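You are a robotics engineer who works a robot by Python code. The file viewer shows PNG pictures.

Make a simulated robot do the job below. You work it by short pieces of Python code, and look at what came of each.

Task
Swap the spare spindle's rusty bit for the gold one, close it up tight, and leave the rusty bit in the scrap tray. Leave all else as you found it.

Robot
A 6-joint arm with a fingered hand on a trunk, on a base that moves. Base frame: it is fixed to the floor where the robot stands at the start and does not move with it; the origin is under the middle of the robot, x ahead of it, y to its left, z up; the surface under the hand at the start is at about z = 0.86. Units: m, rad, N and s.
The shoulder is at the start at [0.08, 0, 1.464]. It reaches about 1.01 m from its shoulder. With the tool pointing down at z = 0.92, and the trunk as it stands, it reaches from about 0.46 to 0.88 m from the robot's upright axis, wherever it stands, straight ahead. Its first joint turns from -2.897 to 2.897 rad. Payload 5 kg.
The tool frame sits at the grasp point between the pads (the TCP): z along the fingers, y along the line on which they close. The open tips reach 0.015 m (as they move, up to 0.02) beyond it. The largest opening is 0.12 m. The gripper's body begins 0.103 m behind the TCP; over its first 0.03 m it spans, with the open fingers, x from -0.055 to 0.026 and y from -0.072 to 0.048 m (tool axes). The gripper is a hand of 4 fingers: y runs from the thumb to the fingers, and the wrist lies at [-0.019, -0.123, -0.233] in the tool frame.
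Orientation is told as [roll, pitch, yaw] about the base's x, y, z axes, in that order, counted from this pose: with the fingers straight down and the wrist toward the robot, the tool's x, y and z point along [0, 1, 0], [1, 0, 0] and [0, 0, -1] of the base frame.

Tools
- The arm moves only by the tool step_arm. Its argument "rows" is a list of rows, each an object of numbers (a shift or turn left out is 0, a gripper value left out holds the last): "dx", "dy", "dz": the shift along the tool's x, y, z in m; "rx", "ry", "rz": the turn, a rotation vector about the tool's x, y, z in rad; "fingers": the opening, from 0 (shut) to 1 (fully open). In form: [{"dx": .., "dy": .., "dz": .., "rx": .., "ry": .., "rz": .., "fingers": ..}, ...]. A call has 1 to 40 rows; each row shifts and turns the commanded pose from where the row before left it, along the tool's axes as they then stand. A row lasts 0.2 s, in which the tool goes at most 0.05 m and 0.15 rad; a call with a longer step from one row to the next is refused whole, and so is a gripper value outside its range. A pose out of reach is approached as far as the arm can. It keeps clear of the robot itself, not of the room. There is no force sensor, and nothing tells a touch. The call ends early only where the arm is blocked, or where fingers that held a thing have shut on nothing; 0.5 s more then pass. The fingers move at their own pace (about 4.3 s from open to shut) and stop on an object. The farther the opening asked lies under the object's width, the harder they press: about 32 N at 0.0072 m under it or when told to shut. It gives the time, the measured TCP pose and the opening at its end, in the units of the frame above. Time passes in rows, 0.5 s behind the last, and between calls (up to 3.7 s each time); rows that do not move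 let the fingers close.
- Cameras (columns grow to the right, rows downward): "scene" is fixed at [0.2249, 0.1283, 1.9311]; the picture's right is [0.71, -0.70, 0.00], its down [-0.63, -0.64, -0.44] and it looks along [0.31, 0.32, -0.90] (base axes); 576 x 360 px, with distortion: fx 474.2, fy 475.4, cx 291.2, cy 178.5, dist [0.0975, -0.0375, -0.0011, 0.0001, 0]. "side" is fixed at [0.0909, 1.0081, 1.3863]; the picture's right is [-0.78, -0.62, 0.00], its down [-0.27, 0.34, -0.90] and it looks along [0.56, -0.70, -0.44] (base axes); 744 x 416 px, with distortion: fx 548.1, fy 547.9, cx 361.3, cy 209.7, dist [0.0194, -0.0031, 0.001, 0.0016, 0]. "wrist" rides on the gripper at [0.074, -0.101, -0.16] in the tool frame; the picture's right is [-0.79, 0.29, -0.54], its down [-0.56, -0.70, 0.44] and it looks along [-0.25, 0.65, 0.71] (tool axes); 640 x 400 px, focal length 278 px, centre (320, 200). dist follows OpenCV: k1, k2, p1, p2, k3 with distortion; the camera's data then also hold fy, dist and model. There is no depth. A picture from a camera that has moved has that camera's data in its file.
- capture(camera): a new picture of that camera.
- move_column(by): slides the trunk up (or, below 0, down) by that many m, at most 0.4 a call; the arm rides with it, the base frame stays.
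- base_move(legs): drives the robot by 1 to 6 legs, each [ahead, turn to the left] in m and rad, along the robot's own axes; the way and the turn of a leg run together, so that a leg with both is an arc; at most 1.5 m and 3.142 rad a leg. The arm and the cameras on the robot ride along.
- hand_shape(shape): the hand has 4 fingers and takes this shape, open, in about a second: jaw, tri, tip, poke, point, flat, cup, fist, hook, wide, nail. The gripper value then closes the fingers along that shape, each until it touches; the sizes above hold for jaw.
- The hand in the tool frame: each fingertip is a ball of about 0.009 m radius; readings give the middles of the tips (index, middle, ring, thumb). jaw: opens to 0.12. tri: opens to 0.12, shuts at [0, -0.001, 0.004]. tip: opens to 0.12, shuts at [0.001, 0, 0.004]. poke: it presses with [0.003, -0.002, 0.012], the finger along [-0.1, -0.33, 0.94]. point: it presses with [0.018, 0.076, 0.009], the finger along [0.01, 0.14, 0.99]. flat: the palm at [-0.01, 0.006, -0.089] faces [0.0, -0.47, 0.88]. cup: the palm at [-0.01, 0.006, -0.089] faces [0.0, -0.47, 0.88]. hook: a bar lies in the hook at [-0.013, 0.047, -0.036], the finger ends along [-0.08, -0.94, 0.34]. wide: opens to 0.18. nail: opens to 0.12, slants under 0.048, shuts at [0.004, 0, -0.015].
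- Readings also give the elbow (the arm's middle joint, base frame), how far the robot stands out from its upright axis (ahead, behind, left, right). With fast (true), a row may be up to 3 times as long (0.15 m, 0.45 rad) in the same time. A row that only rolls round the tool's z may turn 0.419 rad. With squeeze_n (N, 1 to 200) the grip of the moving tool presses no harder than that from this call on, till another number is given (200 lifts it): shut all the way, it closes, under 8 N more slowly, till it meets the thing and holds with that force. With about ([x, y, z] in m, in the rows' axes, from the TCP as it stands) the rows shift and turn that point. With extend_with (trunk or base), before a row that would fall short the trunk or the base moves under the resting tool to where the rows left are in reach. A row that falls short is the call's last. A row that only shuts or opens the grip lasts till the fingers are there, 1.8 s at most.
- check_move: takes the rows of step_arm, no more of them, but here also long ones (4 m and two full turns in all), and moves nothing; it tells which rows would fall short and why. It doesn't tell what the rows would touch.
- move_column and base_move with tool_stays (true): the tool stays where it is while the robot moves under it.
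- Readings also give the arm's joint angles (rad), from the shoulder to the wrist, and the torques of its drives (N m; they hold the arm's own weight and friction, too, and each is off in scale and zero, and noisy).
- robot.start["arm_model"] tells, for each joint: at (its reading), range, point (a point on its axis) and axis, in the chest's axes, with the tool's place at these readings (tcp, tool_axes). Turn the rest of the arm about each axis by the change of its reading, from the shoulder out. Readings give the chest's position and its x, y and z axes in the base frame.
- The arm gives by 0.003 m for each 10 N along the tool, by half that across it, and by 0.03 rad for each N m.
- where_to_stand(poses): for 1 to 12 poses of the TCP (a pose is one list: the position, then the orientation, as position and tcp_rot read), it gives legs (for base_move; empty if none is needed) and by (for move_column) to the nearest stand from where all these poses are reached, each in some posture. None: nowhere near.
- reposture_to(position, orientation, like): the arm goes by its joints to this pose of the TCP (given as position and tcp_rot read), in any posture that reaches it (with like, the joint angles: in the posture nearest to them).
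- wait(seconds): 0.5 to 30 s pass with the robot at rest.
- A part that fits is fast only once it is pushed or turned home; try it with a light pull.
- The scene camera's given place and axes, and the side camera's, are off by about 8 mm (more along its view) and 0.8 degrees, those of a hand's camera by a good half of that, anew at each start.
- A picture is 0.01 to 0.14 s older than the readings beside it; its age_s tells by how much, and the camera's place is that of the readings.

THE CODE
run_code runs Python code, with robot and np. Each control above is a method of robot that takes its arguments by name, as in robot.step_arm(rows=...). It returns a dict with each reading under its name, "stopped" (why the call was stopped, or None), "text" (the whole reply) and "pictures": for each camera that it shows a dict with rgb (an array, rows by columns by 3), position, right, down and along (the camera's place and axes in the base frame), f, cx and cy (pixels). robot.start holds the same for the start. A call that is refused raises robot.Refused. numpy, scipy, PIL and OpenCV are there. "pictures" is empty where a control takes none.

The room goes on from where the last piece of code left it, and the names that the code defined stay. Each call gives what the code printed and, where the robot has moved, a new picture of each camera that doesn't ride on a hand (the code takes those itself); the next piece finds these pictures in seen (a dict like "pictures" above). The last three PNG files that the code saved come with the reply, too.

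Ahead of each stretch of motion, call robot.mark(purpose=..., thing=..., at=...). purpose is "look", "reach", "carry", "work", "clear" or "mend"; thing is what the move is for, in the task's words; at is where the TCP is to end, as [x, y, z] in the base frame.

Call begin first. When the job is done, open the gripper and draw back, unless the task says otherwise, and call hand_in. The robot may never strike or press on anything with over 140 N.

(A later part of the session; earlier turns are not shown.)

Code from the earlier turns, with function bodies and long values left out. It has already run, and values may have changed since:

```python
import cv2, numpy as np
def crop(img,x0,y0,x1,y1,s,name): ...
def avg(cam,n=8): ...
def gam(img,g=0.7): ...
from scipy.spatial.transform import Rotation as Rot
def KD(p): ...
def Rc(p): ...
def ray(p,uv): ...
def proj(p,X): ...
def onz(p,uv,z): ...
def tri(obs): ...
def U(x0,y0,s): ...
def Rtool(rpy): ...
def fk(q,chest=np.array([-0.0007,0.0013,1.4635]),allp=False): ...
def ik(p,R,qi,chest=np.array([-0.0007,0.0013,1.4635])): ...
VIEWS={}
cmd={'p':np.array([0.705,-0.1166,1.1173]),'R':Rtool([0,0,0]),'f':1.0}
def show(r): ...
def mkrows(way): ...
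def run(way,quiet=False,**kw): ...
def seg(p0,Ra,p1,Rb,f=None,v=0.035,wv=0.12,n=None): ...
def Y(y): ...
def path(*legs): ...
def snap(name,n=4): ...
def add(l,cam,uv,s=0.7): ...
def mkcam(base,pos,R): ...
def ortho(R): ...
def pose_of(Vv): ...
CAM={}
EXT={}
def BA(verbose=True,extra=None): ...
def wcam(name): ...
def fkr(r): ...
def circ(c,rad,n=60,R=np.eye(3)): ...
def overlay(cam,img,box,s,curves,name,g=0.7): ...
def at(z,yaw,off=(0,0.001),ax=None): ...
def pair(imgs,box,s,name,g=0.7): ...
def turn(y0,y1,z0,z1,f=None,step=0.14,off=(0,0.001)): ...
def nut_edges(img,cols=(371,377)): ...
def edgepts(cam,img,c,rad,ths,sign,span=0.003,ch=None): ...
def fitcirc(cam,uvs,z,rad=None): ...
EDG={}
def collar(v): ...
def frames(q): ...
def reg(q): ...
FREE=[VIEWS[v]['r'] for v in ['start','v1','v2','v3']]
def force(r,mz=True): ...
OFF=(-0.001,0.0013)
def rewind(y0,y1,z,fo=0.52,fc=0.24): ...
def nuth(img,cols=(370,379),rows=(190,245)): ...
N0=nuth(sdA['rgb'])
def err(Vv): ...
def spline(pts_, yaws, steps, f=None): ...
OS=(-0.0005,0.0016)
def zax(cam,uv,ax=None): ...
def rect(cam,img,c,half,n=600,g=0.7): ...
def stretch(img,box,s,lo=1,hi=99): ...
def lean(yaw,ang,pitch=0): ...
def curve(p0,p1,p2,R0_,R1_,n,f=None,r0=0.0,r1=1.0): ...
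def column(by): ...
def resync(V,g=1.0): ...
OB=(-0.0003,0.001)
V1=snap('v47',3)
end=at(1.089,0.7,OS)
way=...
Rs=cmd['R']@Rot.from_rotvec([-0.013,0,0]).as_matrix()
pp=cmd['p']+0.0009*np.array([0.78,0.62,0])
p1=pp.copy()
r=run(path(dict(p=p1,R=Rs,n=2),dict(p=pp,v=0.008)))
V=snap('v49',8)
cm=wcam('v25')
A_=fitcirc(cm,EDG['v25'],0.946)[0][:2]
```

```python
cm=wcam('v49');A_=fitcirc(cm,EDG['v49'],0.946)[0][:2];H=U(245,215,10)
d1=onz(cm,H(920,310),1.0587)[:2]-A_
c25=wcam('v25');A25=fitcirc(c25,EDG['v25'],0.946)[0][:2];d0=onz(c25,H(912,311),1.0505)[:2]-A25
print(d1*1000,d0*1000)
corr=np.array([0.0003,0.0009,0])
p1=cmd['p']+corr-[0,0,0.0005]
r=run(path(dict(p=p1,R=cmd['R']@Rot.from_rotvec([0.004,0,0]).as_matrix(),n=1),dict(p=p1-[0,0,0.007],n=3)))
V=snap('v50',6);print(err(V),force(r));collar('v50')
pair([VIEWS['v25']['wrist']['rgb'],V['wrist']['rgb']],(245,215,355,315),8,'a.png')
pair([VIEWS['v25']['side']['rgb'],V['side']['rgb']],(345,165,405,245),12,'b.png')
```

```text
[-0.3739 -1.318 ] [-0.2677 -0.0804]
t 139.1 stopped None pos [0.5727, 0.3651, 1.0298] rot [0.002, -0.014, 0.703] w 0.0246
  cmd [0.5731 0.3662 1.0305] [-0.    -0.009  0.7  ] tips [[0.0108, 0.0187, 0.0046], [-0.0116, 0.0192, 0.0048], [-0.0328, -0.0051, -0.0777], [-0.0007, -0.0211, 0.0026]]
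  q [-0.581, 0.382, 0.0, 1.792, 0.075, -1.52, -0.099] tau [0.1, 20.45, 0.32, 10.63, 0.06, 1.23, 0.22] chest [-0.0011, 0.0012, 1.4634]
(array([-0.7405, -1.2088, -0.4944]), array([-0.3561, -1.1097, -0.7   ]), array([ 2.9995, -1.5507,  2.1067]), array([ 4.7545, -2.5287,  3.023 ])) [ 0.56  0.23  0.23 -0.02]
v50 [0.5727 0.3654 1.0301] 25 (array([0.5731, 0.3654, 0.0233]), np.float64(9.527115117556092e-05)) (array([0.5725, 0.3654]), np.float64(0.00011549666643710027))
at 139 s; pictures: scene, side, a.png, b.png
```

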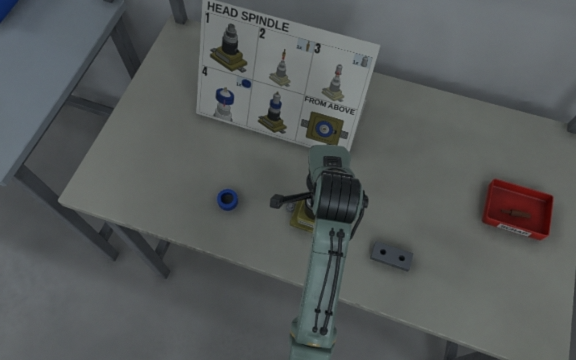

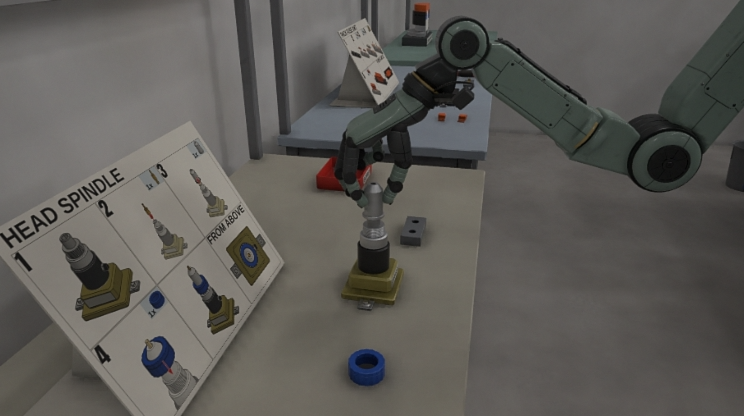

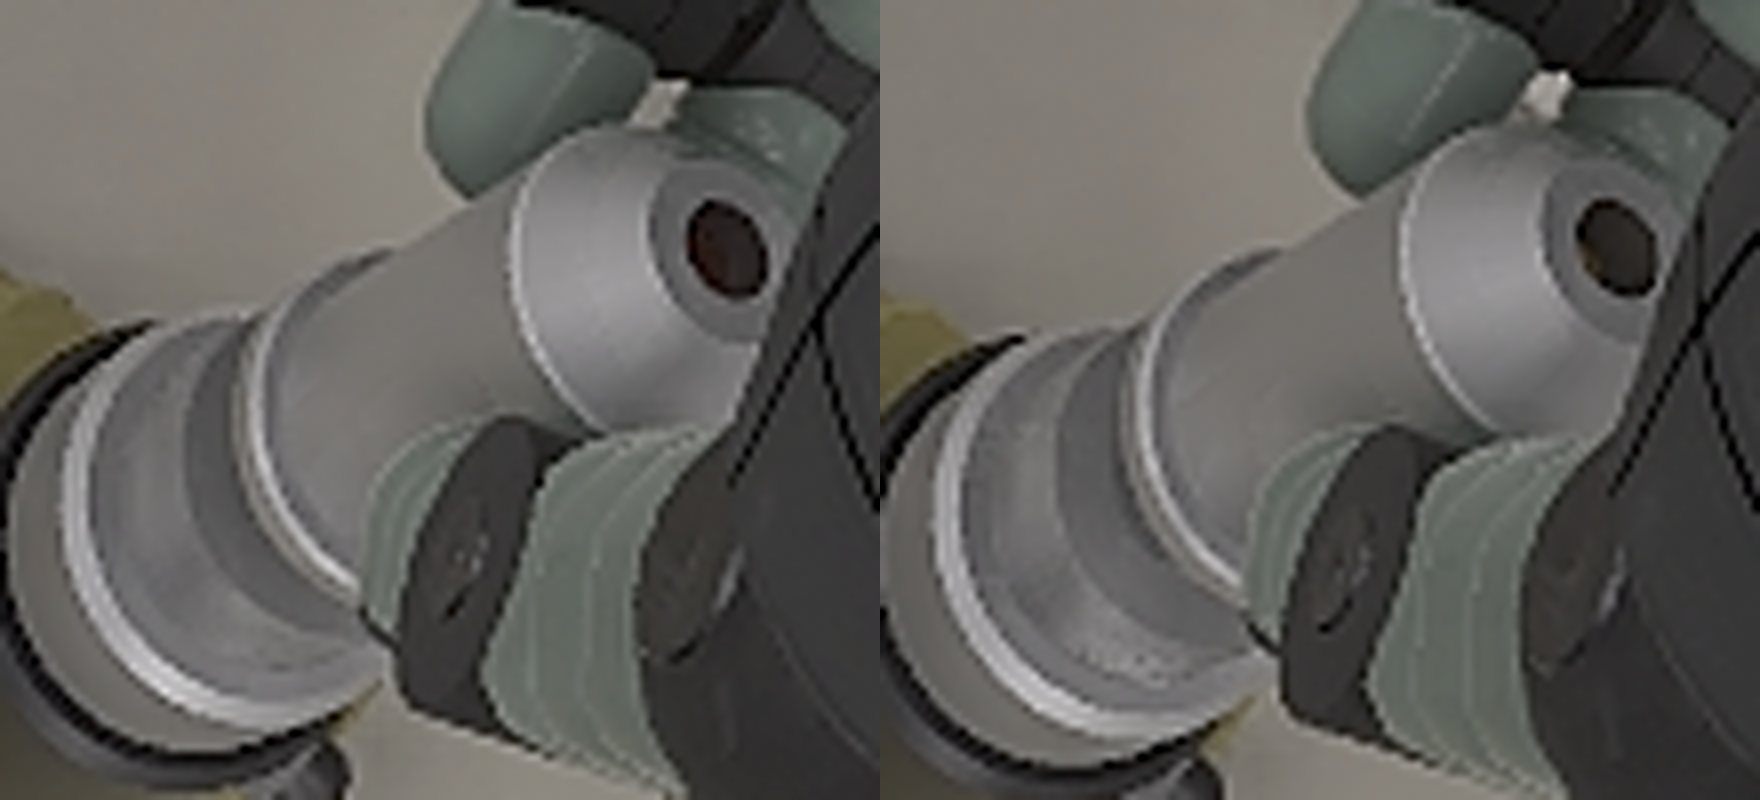

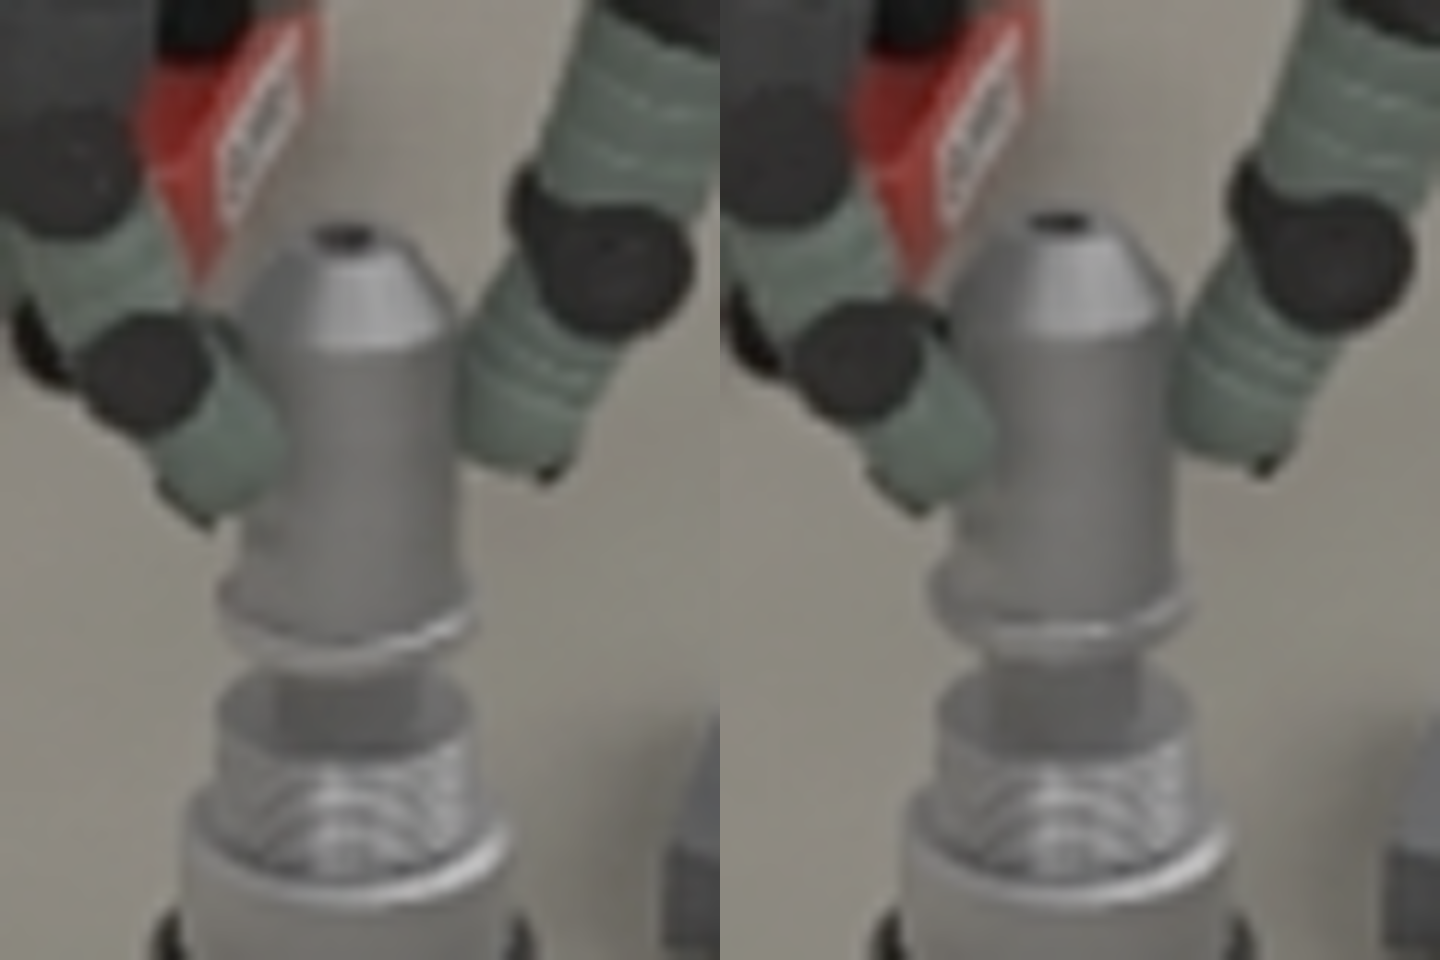

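```python
p1=cmd['p']-0.0003*np.array([0.78,0.62,0])
r=run(path(dict(p=p1-[0,0,0.0075],n=3)))
V1=snap('v51',4);F=force(r);print(err(V1),F)
if F[2]>-1.5:
    robot.mark(purpose='work',thing="spindle's silver sleeve",at=(cmd['p']-[0,0,0.0095]).round(4).tolist())
    r=run(path(dict(p=cmd['p']-[0,0,0.0095],n=3)))
V=snap('v52',6);print(err(V),force(r))
pair([VIEWS['v24']['wrist']['rgb'],V1['wrist']['rgb'],V['wrist']['rgb']],(255,215,355,315),6,'a.png')
pair([VIEWS['v24']['side']['rgb'],V1['side']['rgb'],V['side']['rgb']],(345,165,405,245),10,'b.png')
```

```text
t 139.9 stopped None pos [0.5728, 0.3657, 1.0228] rot [0.002, -0.014, 0.703] w 0.0245
  cmd [0.5728 0.366  1.023 ] [-0.    -0.009  0.7  ] tips [[0.0108, 0.0187, 0.0046], [-0.0116, 0.0192, 0.0048], [-0.0328, -0.0051, -0.0777], [-0.0007, -0.0211, 0.0026]]
  q [-0.583, 0.375, 0.0, 1.78, 0.073, -1.501, -0.101] tau [-0.14, 19.57, 0.42, 10.56, 0.06, 1.36, 0.16] chest [-0.0013, 0.0011, 1.4634]
(array([-0.5052, -0.2373, -0.1241]), array([-0.0221, -0.3237, -0.2   ]), array([ 1.3107, -2.7724,  3.4081]), array([ 4.7545, -2.5287,  3.023 ])) [ 1.23  0.92 -1.07  0.06]
t 141.0 stopped None pos [0.5731, 0.3668, 1.0153] rot [0.002, -0.014, 0.703] w 0.0238
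  cmd [0.5728 0.366  1.0135] [-0.    -0.009  0.7  ] tips [[0.0108, 0.0184, 0.0041], [-0.0115, 0.019, 0.0041], [-0.0328, -0.0051, -0.0777], [-0.0007, -0.0211, 0.0026]]
  q [-0.583, 0.368, 0.0, 1.765, 0.073, -1.477, -0.103] tau [0.25, 18.28, 0.65, 9.96, -0.1, 1.21, 0.15] chest [-0.0004, -0.0, 1.4649]
(array([0.5742, 0.4166, 1.5904]), array([0.2779, 0.7763, 1.8   ]), array([ 2.2329, -4.6569,  3.5177]), array([ 4.7545, -2.5287,  3.023 ])) [ 1.66  0.65 -2.99  0.02]
at 141 s; pictures: scene, side, a.png, b.png
```

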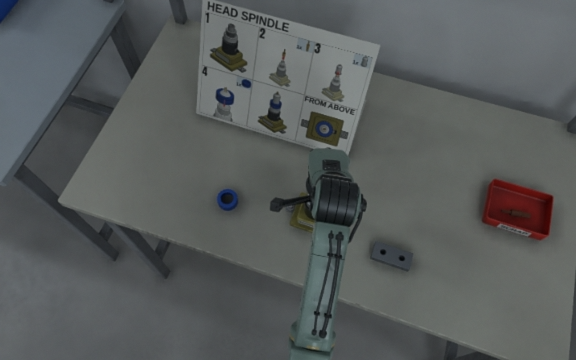

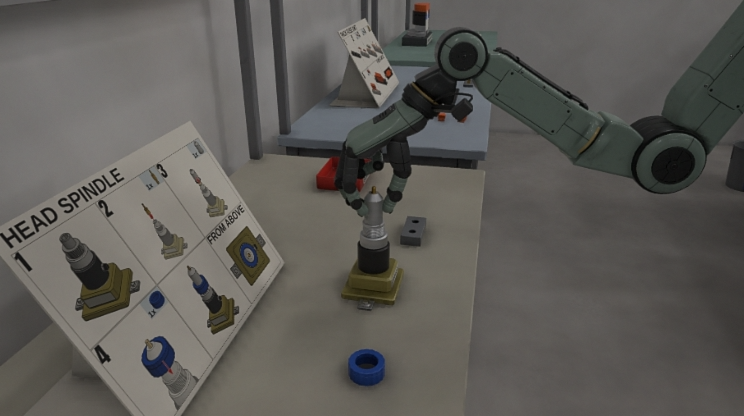

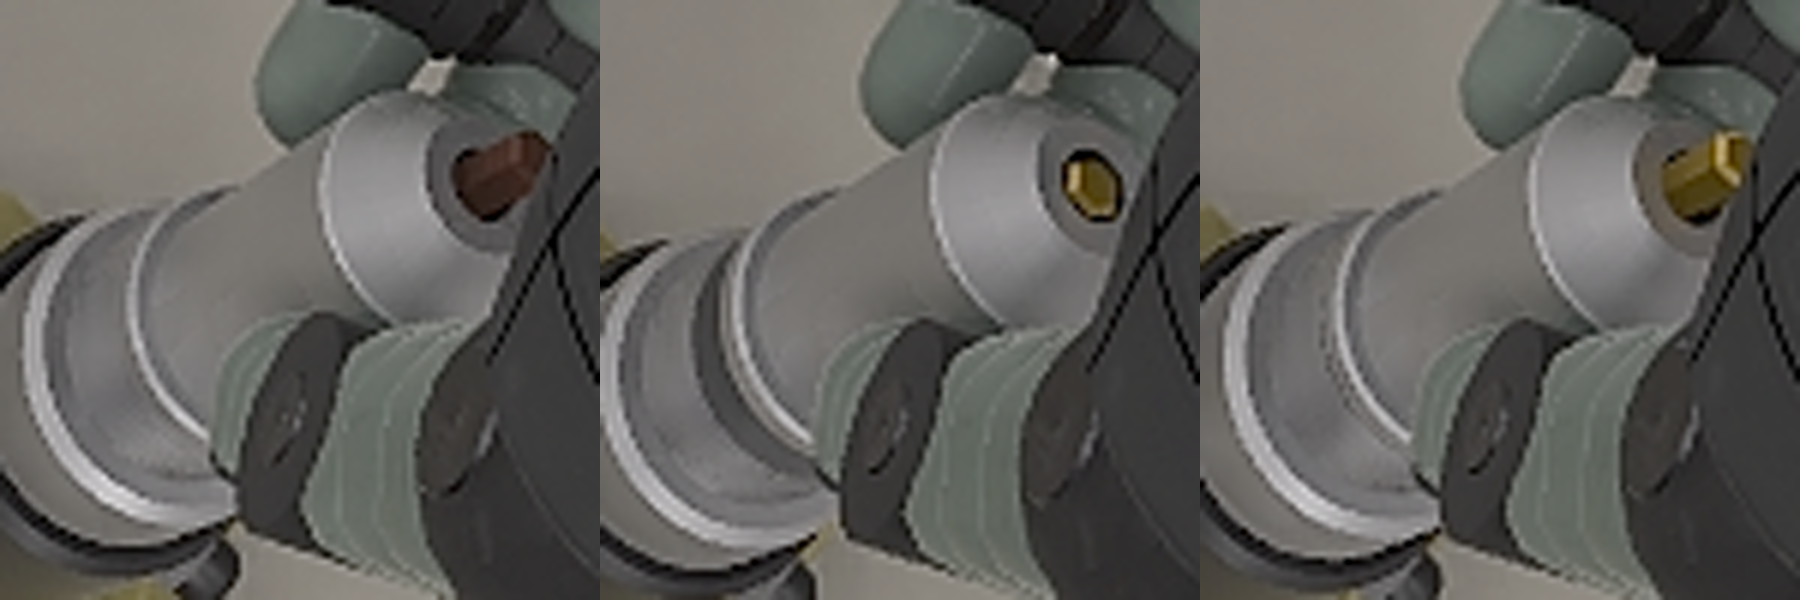

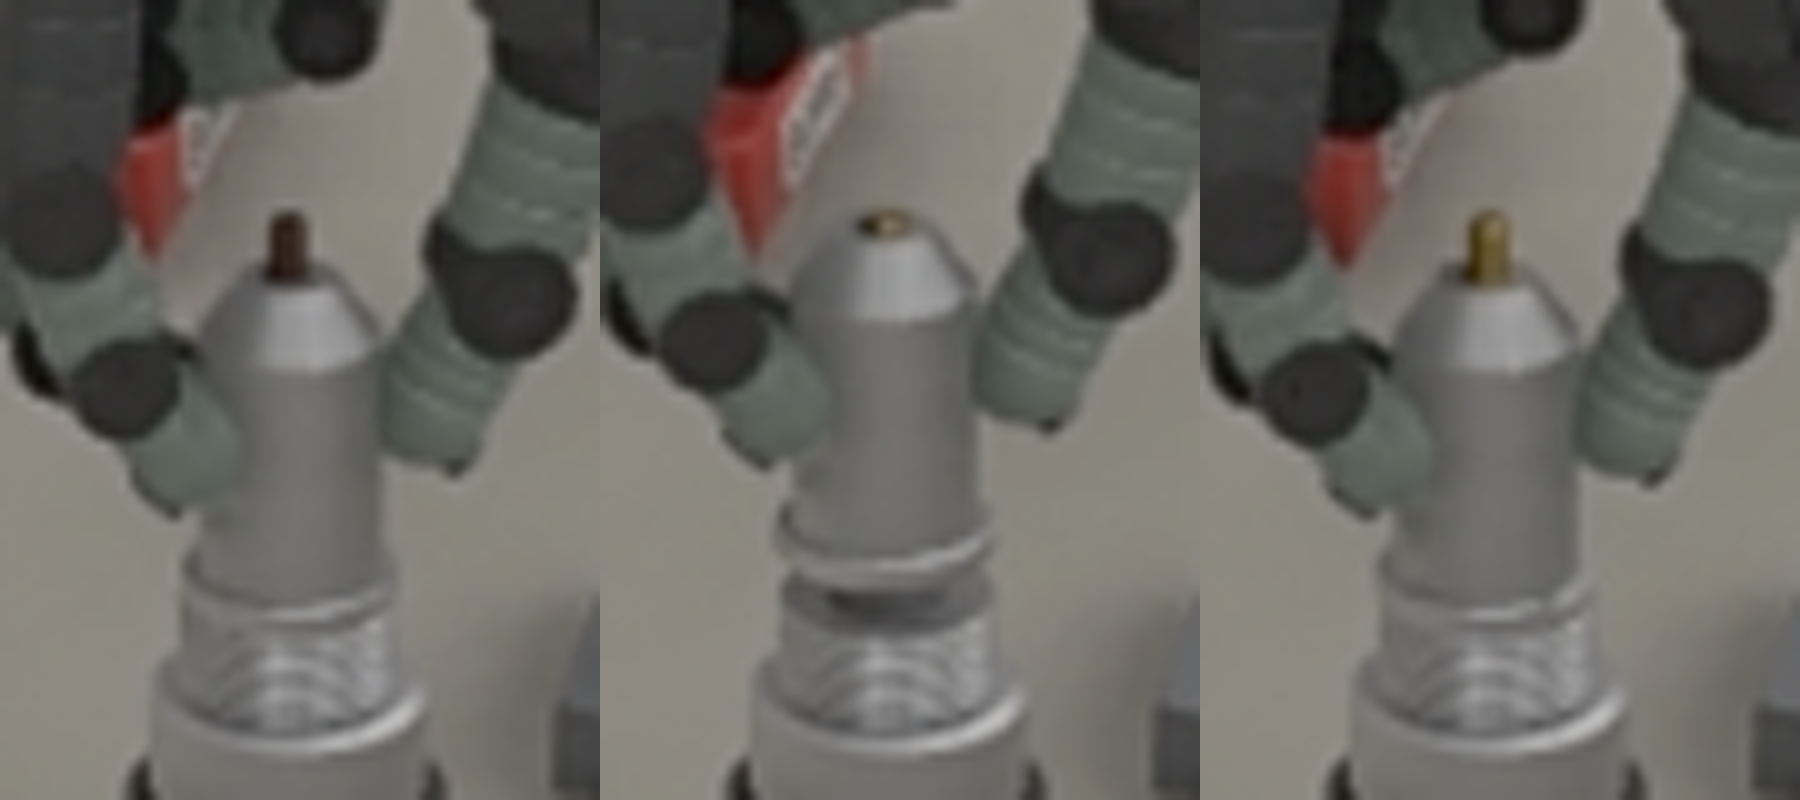

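```python
robot.mark(purpose='clear',thing="spindle's silver sleeve",at=at(1.07,0.7,OS).round(4).tolist())
p1=cmd['p']-0.0006*np.array([0.78,0.62,0])+[0,0,0.001]
r=run([(p1,cmd['R'],None),(p1,cmd['R'],0.36)],quiet=True)
V=snap('v53',4);print(err(V),force(r));resync(V,0.7)
print(pose_of(VIEWS['v21'])[0],pose_of(VIEWS['v22'])[0])
end=np.array([0.449,0.551,0.8772])
robot.mark(purpose='reach',thing="spindle's blue nut",at=end.round(4).tolist())
way=spline([cmd['p'],np.r_[cmd['p'][:2],1.088],np.r_[end[:2],1.06],end],(0.7,0.7),dict(r=[(0.025,0.04),(0.11,0.13)],v=(0.01,0.04,0.006)))
way=[(p,R,0.53) for p,R,f in way]
r=run(way)
V=snap('v54',4);print(err(V),force(r))
pair([VIEWS['v21']['wrist']['rgb'],VIEWS['v22']['wrist']['rgb'],V['wrist']['rgb']],(265,190,365,320),6,'a.png')
pair([VIEWS['v20']['side']['rgb'],V['side']['rgb']],(350,175,400,245),12,'b.png')
pair([VIEWS['v22']['side']['rgb'],V['side']['rgb']],(315,325,415,400),8,'c.png')
```

```text
(array([-0.8055,  0.1959, -0.2593]), array([ 0.1459, -0.2517, -1.    ]), array([ 3.6495, -3.7267,  4.5796]), array([ 4.7545, -2.5287,  3.023 ])) [-0.44 -0.43  1.    0.  ]
[0.449  0.5512 0.8748] [0.4485 0.5512 0.8739]
t 146.4 stopped None pos [0.4512, 0.5502, 0.8757] rot [-0.002, 0.003, 0.696] w 0.0625
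  cmd [0.449  0.551  0.8772] [0.  0.  0.7] tips [[0.0119, 0.0405, 0.0033], [-0.0113, 0.0415, 0.0038], [-0.033, -0.0074, -0.0671], [-0.0003, -0.0422, 0.0029]]
  q [-1.007, 0.41, 0.0, 1.285, -0.211, -1.084, 0.351] tau [0.24, 21.36, 0.76, 11.81, -0.48, 1.11, 0.22] chest [0.0, 0.0002, 1.4639]
(array([ 1.212 , -1.4482, -0.8178]), array([ 2.2, -0.8, -1.5]), array([-2.0618,  0.3079, -4.4127]), array([-3.4603,  1.013 , -3.997 ])) [ 0.47  0.2  -0.34 -0.04]
at 146 s; pictures: scene, side, a.png, b.png, c.png
```

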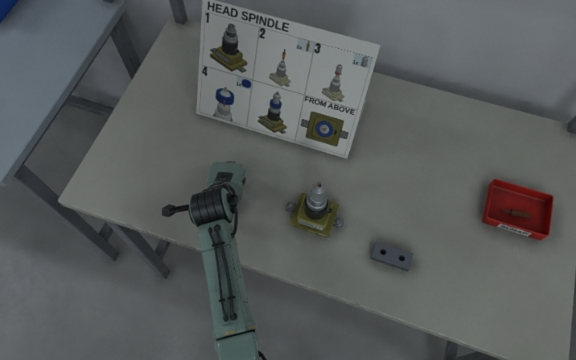

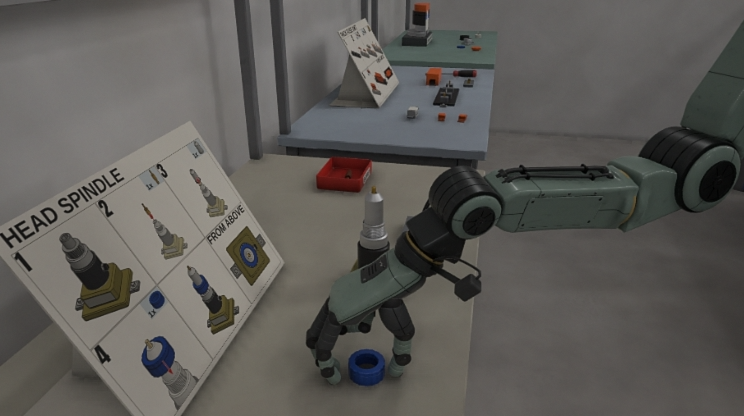

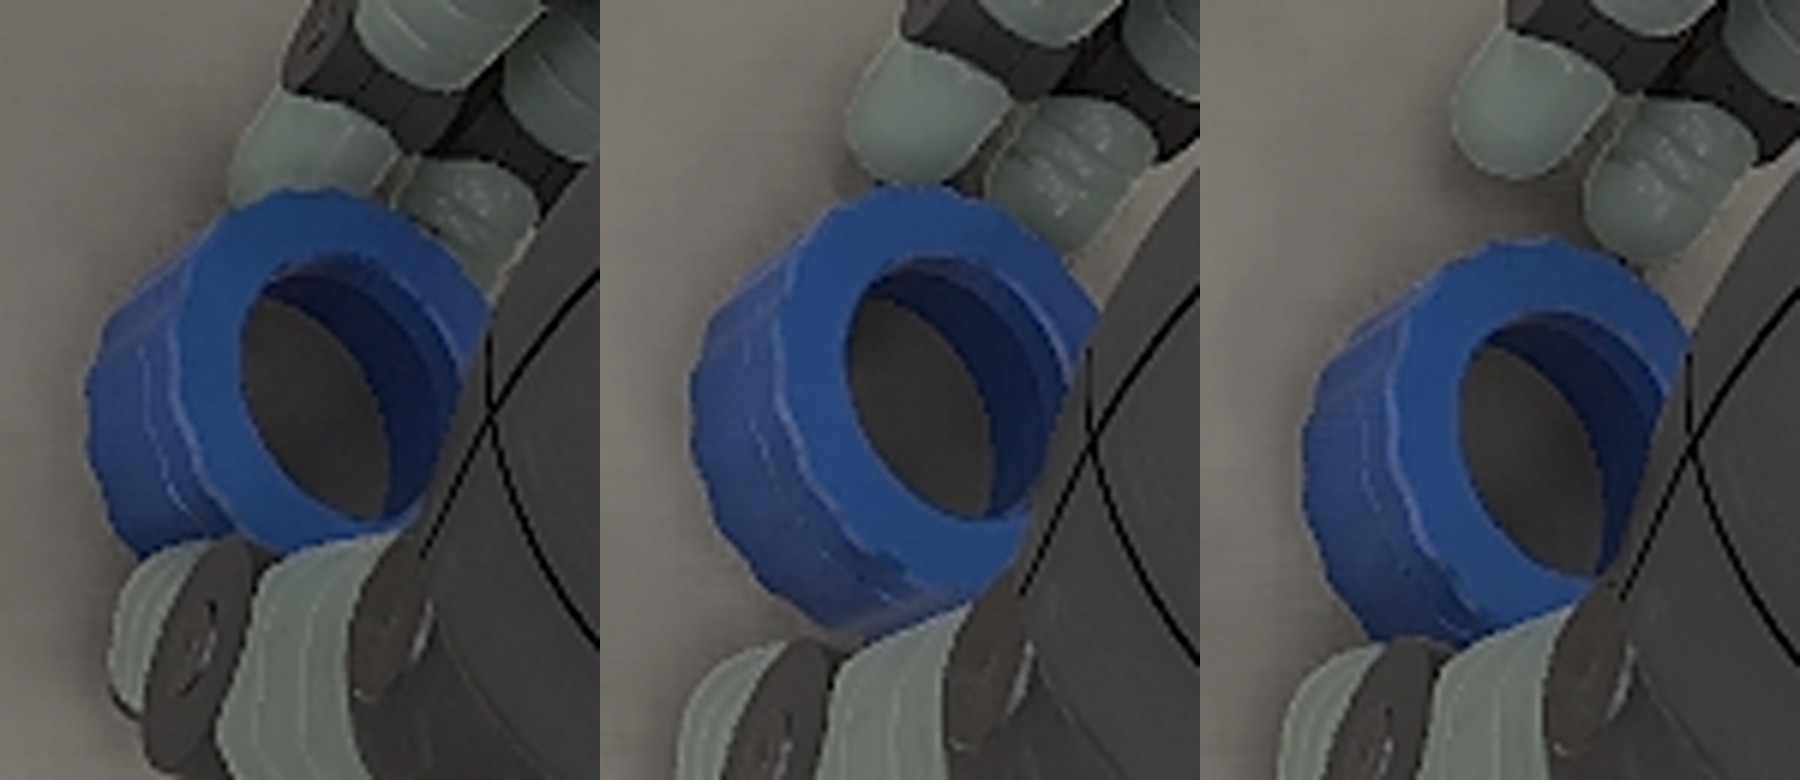

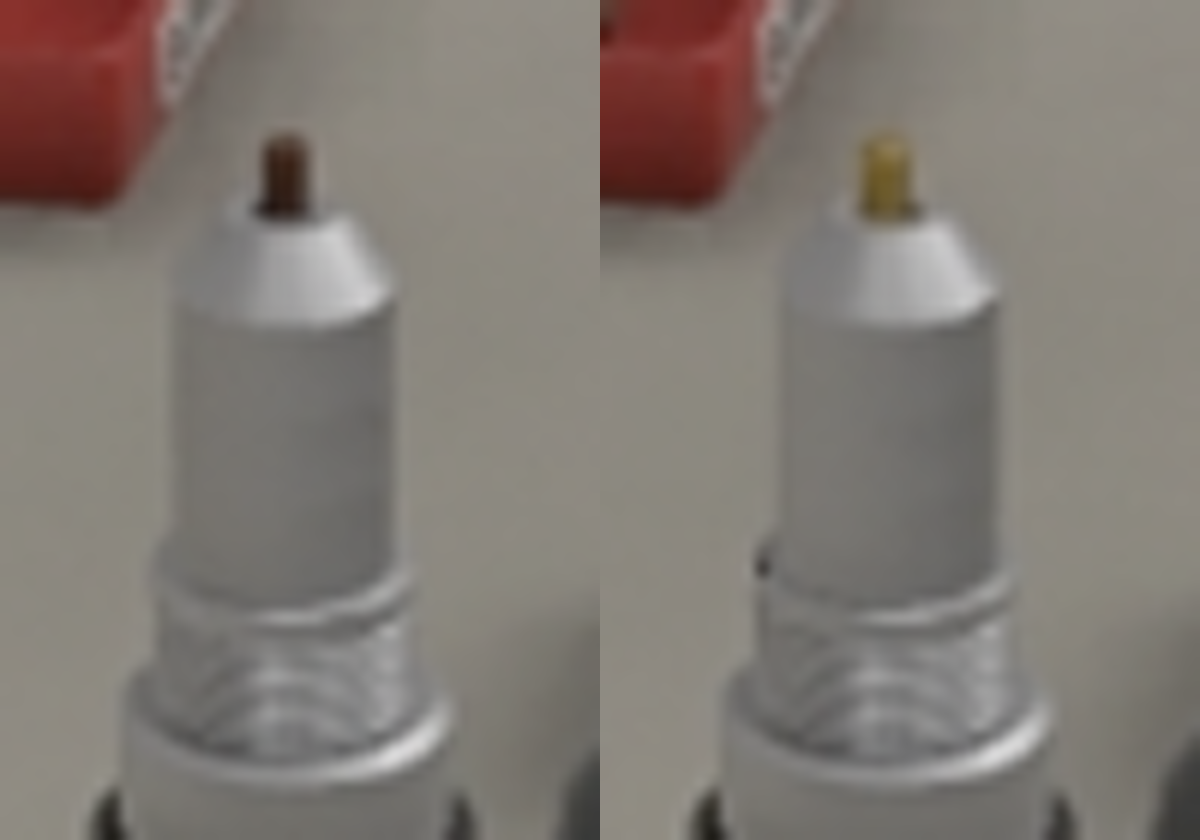

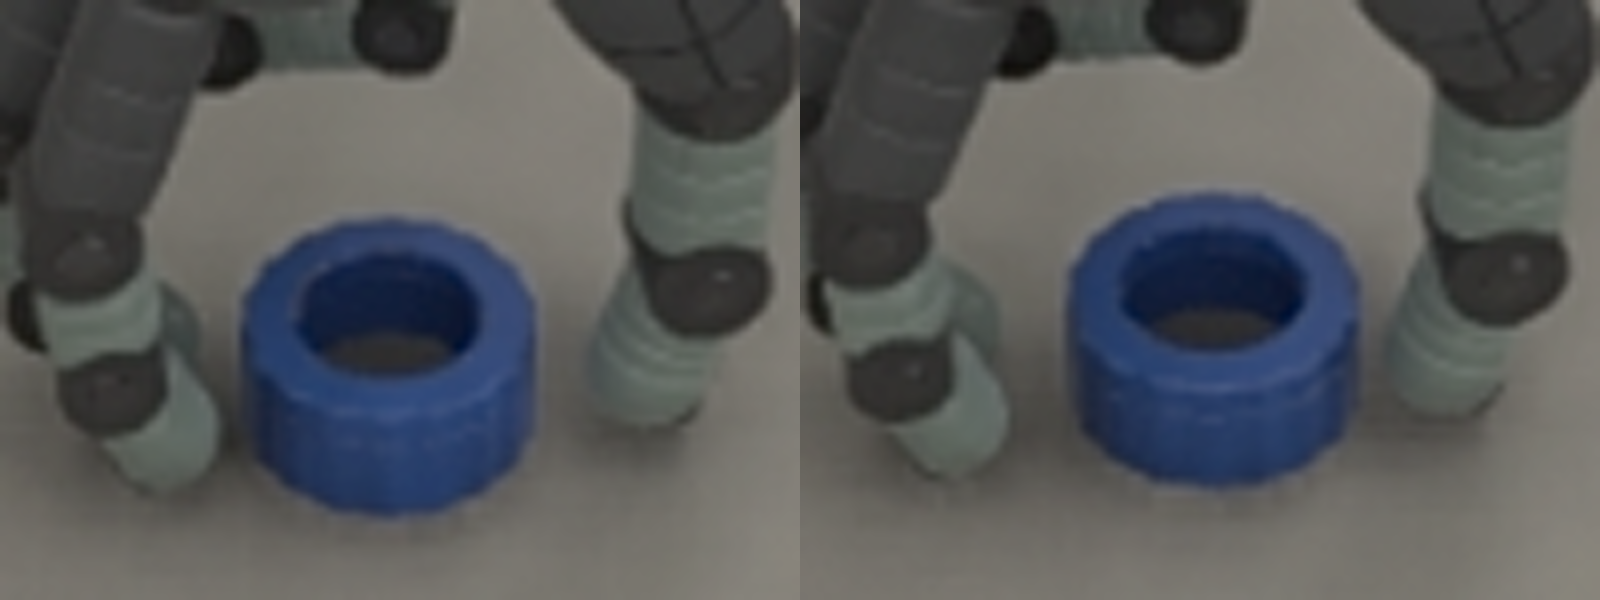

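```python
FREE.append(V['r']);resync(V,0.9)
H=U(265,190,6)
def intool(uv,z):
    d=EXT['R']@np.array([(uv[0]-320)/277.6,(uv[1]-200)/277.6,1]);return EXT['t']+d*(z-EXT['t'][2])/d[2]
a21=intool(H(354,387),0.8748-0.8835);a54=intool(H(1568-1200,444),0.8761-0.8835);print(a21,a54)
sh=cmd['R']@np.r_[(a54-a21)[:2],0];print(sh)
K8=U(315,325,8);print(onz(CAM['side'],K8(1213-800,289),0.8835)-onz(CAM['side'],K8(389,315),0.8835),pose_of(VIEWS['v21'])[0]-cmd['p'])
pp=cmd['p']+sh;pp[2]=0.877
robot.mark(purpose='reach',thing="spindle's blue nut",at=pp.round(4).tolist())
r=run([((cmd['p']+pp)/2,Y(0.7),None),(pp,Y(0.7),None),(pp,Y(0.7),0.24)],squeeze_n=20)
V1=snap('v55',3);print(err(V1),force(r))
end=at(1.066,0.7,OFF)
robot.mark(purpose='carry',thing="spindle's blue nut",at=at(0.993,0.7,OFF).round(4).tolist())
way=spline([cmd['p'],np.r_[cmd['p'][:2],1.07],at(1.09,0.7,OFF),end],(0.7,0.7),dict(r=[(0.13,0.11),(0.04,0.018)],v=(0.008,0.035,0.005)))
r=run(way)
V=snap('v56',6);print(err(V),force(r));collar('v56')
pair([VIEWS['v19']['wrist']['rgb'],V1['wrist']['rgb'],V['wrist']['rgb']],(245,200,365,320),5,'a.png')
pair([VIEWS['v19']['side']['rgb'],V['side']['rgb']],(340,150,410,245),11,'b.png')
```

```text
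[-0.0002 -0.0016 -0.0087] [-0.0047 -0.0061 -0.0074]
[-0.0005 -0.0064  0.    ]
[ 0.0007 -0.0075  0.    ] [-0.0016  0.0012 -0.0014]
t 148.3 stopped None pos [0.4473, 0.545, 0.8777] rot [-0.002, 0.002, 0.696] w 0.0437
  cmd [0.45   0.5436 0.877 ] [0.  0.  0.7] tips [[0.012, 0.0293, 0.0039], [-0.0125, 0.0322, 0.0043], [-0.0336, -0.008, -0.0703], [-0.0002, -0.0295, 0.002]]
  q [-1.004, 0.396, 0.0, 1.311, -0.208, -1.093, 0.344] tau [0.16, 21.02, 0.75, 11.54, -0.44, 1.12, 0.18] chest [0.0001, 0.0002, 1.4639]
(array([-0.8566,  1.1901,  1.0038]), array([-2.6858,  1.439 ,  0.7   ]), array([-0.8711, -1.3794, -3.2866]), array([-2.8176,  0.2469, -3.998 ])) [ 0.59  0.5  -0.9   0.02]
t 152.4 stopped None pos [0.5698, 0.3659, 1.0655] rot [-0.002, 0.003, 0.696] w 0.0421
  cmd [0.572  0.3653 1.066 ] [0.  0.  0.7] tips [[0.0115, 0.0288, 0.0048], [-0.0109, 0.0321, 0.0038], [-0.0328, -0.0051, -0.0787], [-0.0009, -0.03, 0.0025]]
  q [-0.586, 0.435, 0.0, 1.836, 0.065, -1.628, -0.084] tau [0.45, 20.81, 0.42, 10.88, 0.26, 1.24, 0.14] chest [0.0001, 0.0002, 1.4639]
(array([-0.5242,  0.0517,  1.3924]), array([-2.1615,  0.5726, -0.5   ]), array([-0.6202, -0.5365, -4.8689]), array([-3.4603,  1.013 , -3.997 ])) [-0.08 -0.48  1.49  0.09]
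v56 [0.5711 0.3655 1.0663] 25 (array([0.5732, 0.3647, 0.0236]), np.float64(9.621274284731316e-05)) (array([0.5723, 0.3648]), np.float64(0.00014197371764256144))
at 152 s; pictures: scene, side, a.png, b.png
```

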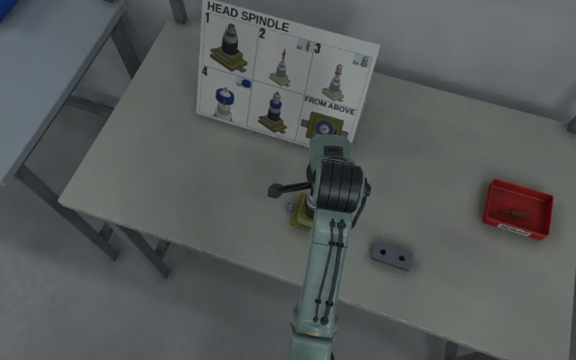

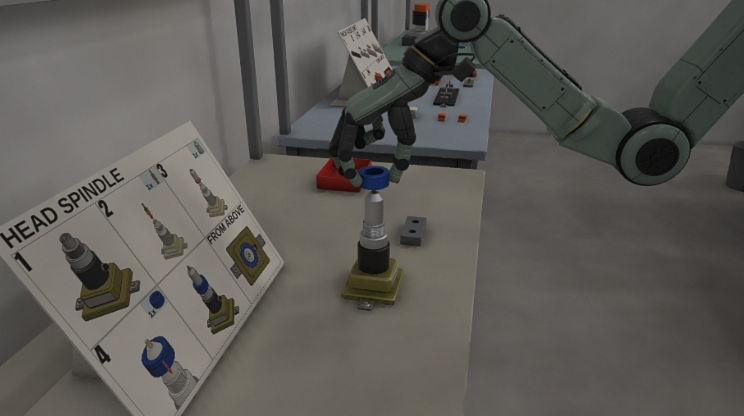

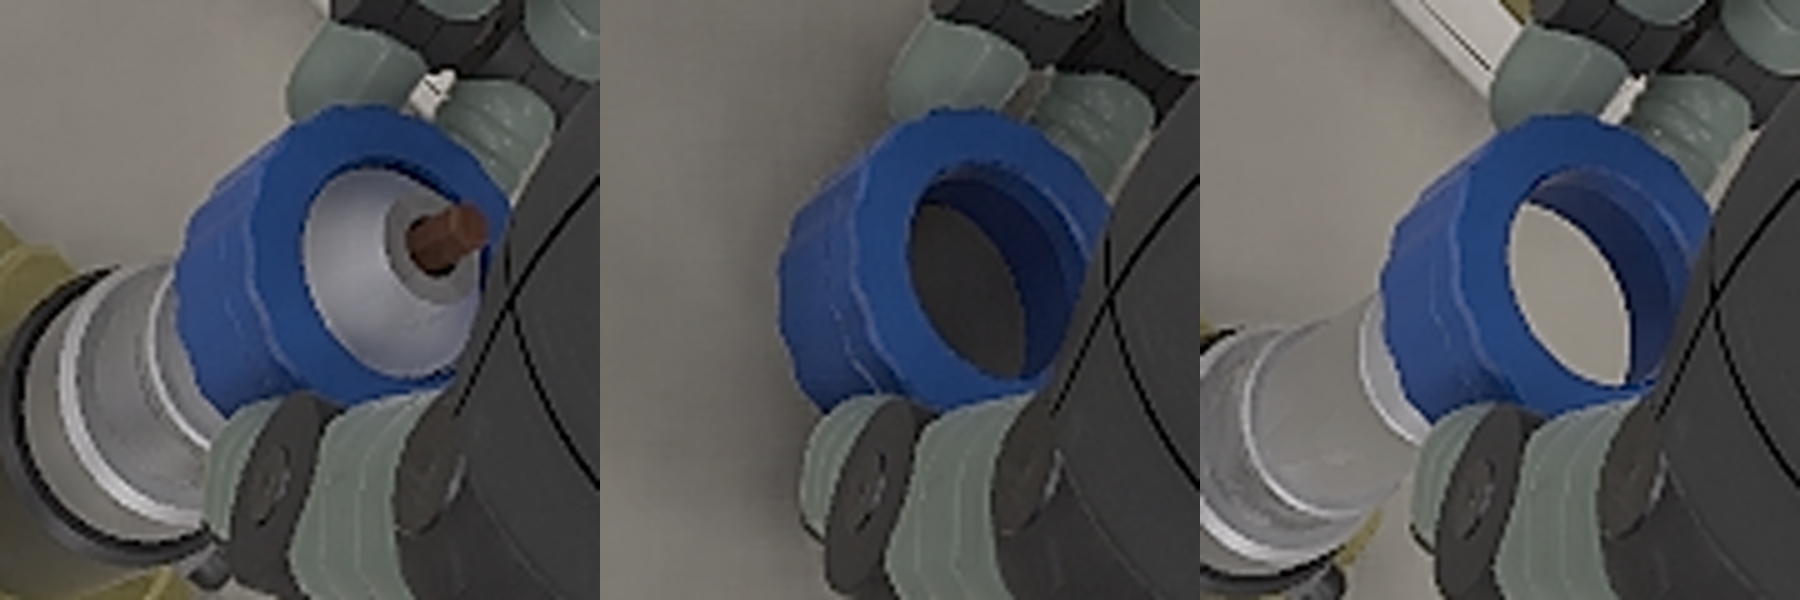

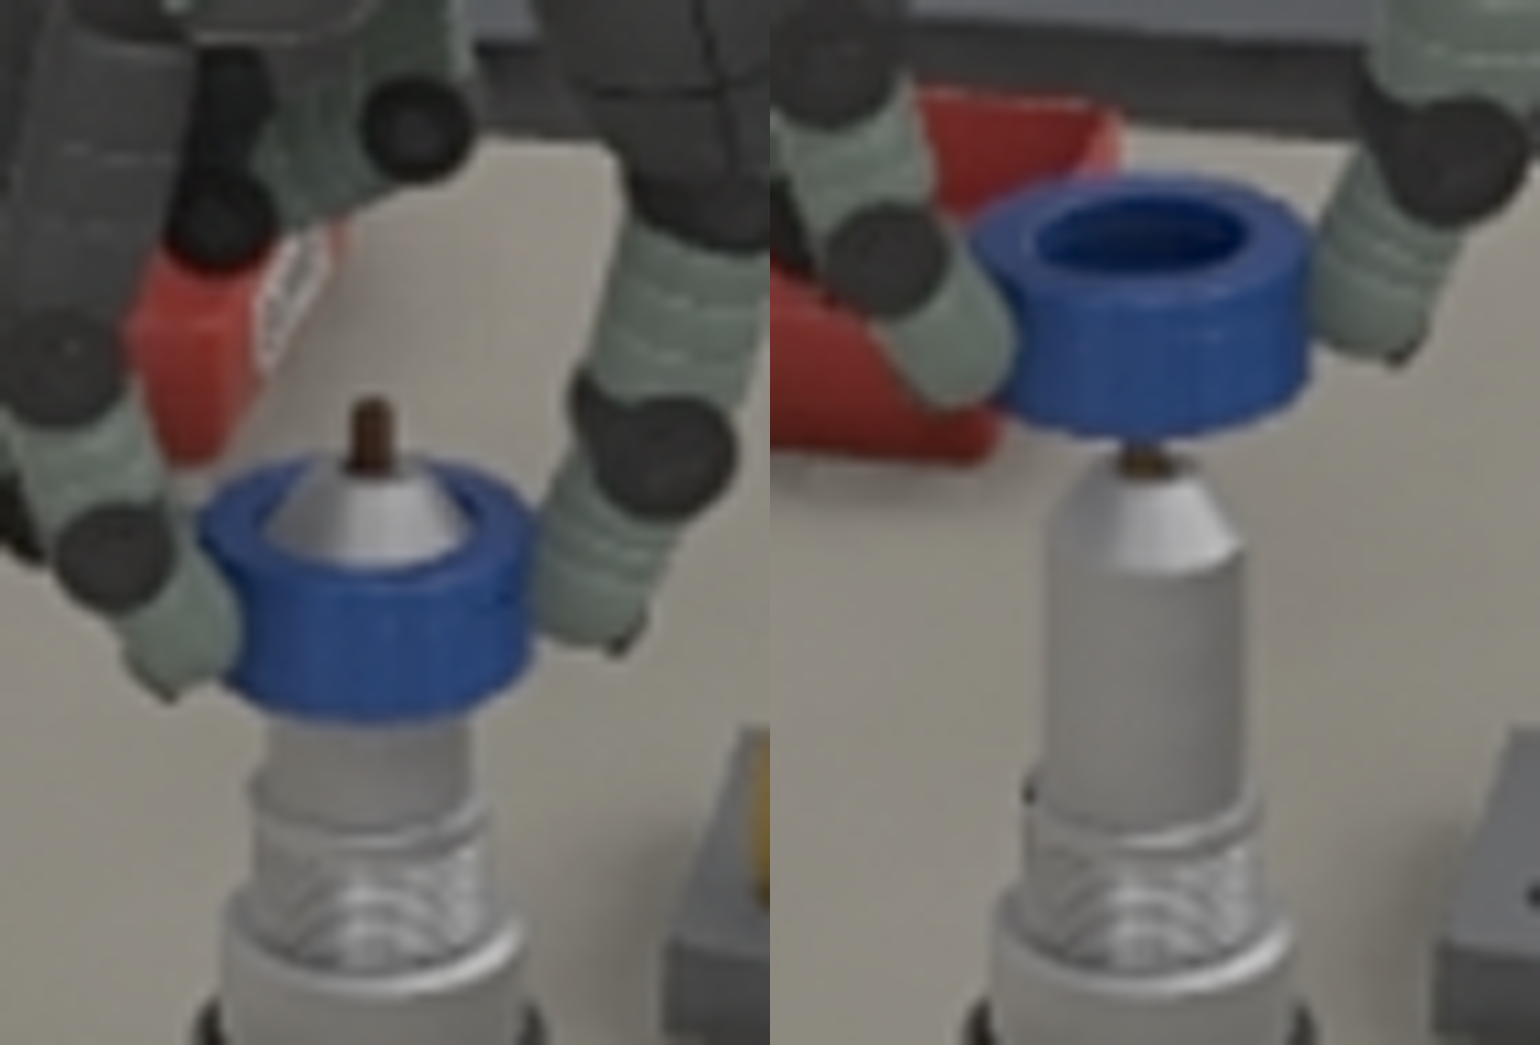

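```python
FREE.append(V['r'])
G=U(340,150,11);H=U(245,200,5)
zt=zax(CAM['side'],G(1141-770,234));print(zt,zax(CAM['side'],G(371,522)))
cm=wcam('v56');A_=fitcirc(cm,EDG['v56'],0.946,0.0232)[0][:2];d1=onz(cm,H(1598-1200,276),zt[2])[:2]-A_
c19=wcam('v19');A19=fitcirc(c19,EDG['v19'],0.946,0.0232)[0][:2];d0=onz(c19,H(394,270),zax(CAM['side'],G(371,522))[2])[:2]-A19
print(d1*1000,d0*1000)
pp=cmd['p']+np.array([0.0,-0.0005,0]);pp[2]=1.0
p1=pp.copy();p1[2]=1.05
r=run(path(dict(p=p1,n=2),dict(p=pp,v=0.0063)))
V=snap('v57',8);print(err(V),force(r),(N0-nuth(V['side']['rgb']))*1.77);collar('v57')
pair([VIEWS['v18']['wrist']['rgb'],V['wrist']['rgb']],(245,200,365,320),7,'a.png')
pair([VIEWS['v18']['side']['rgb'],V['side']['rgb']],(340,175,410,255),11,'b.png')
```

```text
[0.5743 0.366  1.0729] [0.5743 0.3659 1.028 ]
[-0.857  -0.8718] [-0.2321 -0.2235]
t 154.9 stopped None pos [0.5711, 0.3666, 0.9996] rot [0.0, 0.003, 0.696] w 0.0412
  cmd [0.572  0.3648 1.    ] [0.  0.  0.7] tips [[0.0105, 0.0286, 0.0044], [-0.0113, 0.0313, 0.0045], [-0.0328, -0.0051, -0.0787], [0.0003, -0.0301, 0.0023]]
  q [-0.586, 0.358, 0.0, 1.742, 0.066, -1.459, -0.094] tau [0.29, 19.18, 0.46, 10.43, -0.36, 1.14, 0.18] chest [-0.0001, 0.0004, 1.4639]
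(array([-0.6986,  0.7049,  1.1358]), array([-0.8615,  1.7726, -0.4   ]), array([-0.5506,  1.5649, -5.338 ]), array([-1.9281,  2.2984, -4.    ])) [ 1.38 -0.05 -1.67 -0.04] [13.1291 13.9005]
v57 [0.5714 0.3657 1.0002] 25 (array([0.5731, 0.3651, 0.023 ]), np.float64(0.00010308486708225568)) (array([0.573 , 0.3651]), np.float64(0.00010489610700485458))
at 155 s; pictures: scene, side, a.png, b.png
```

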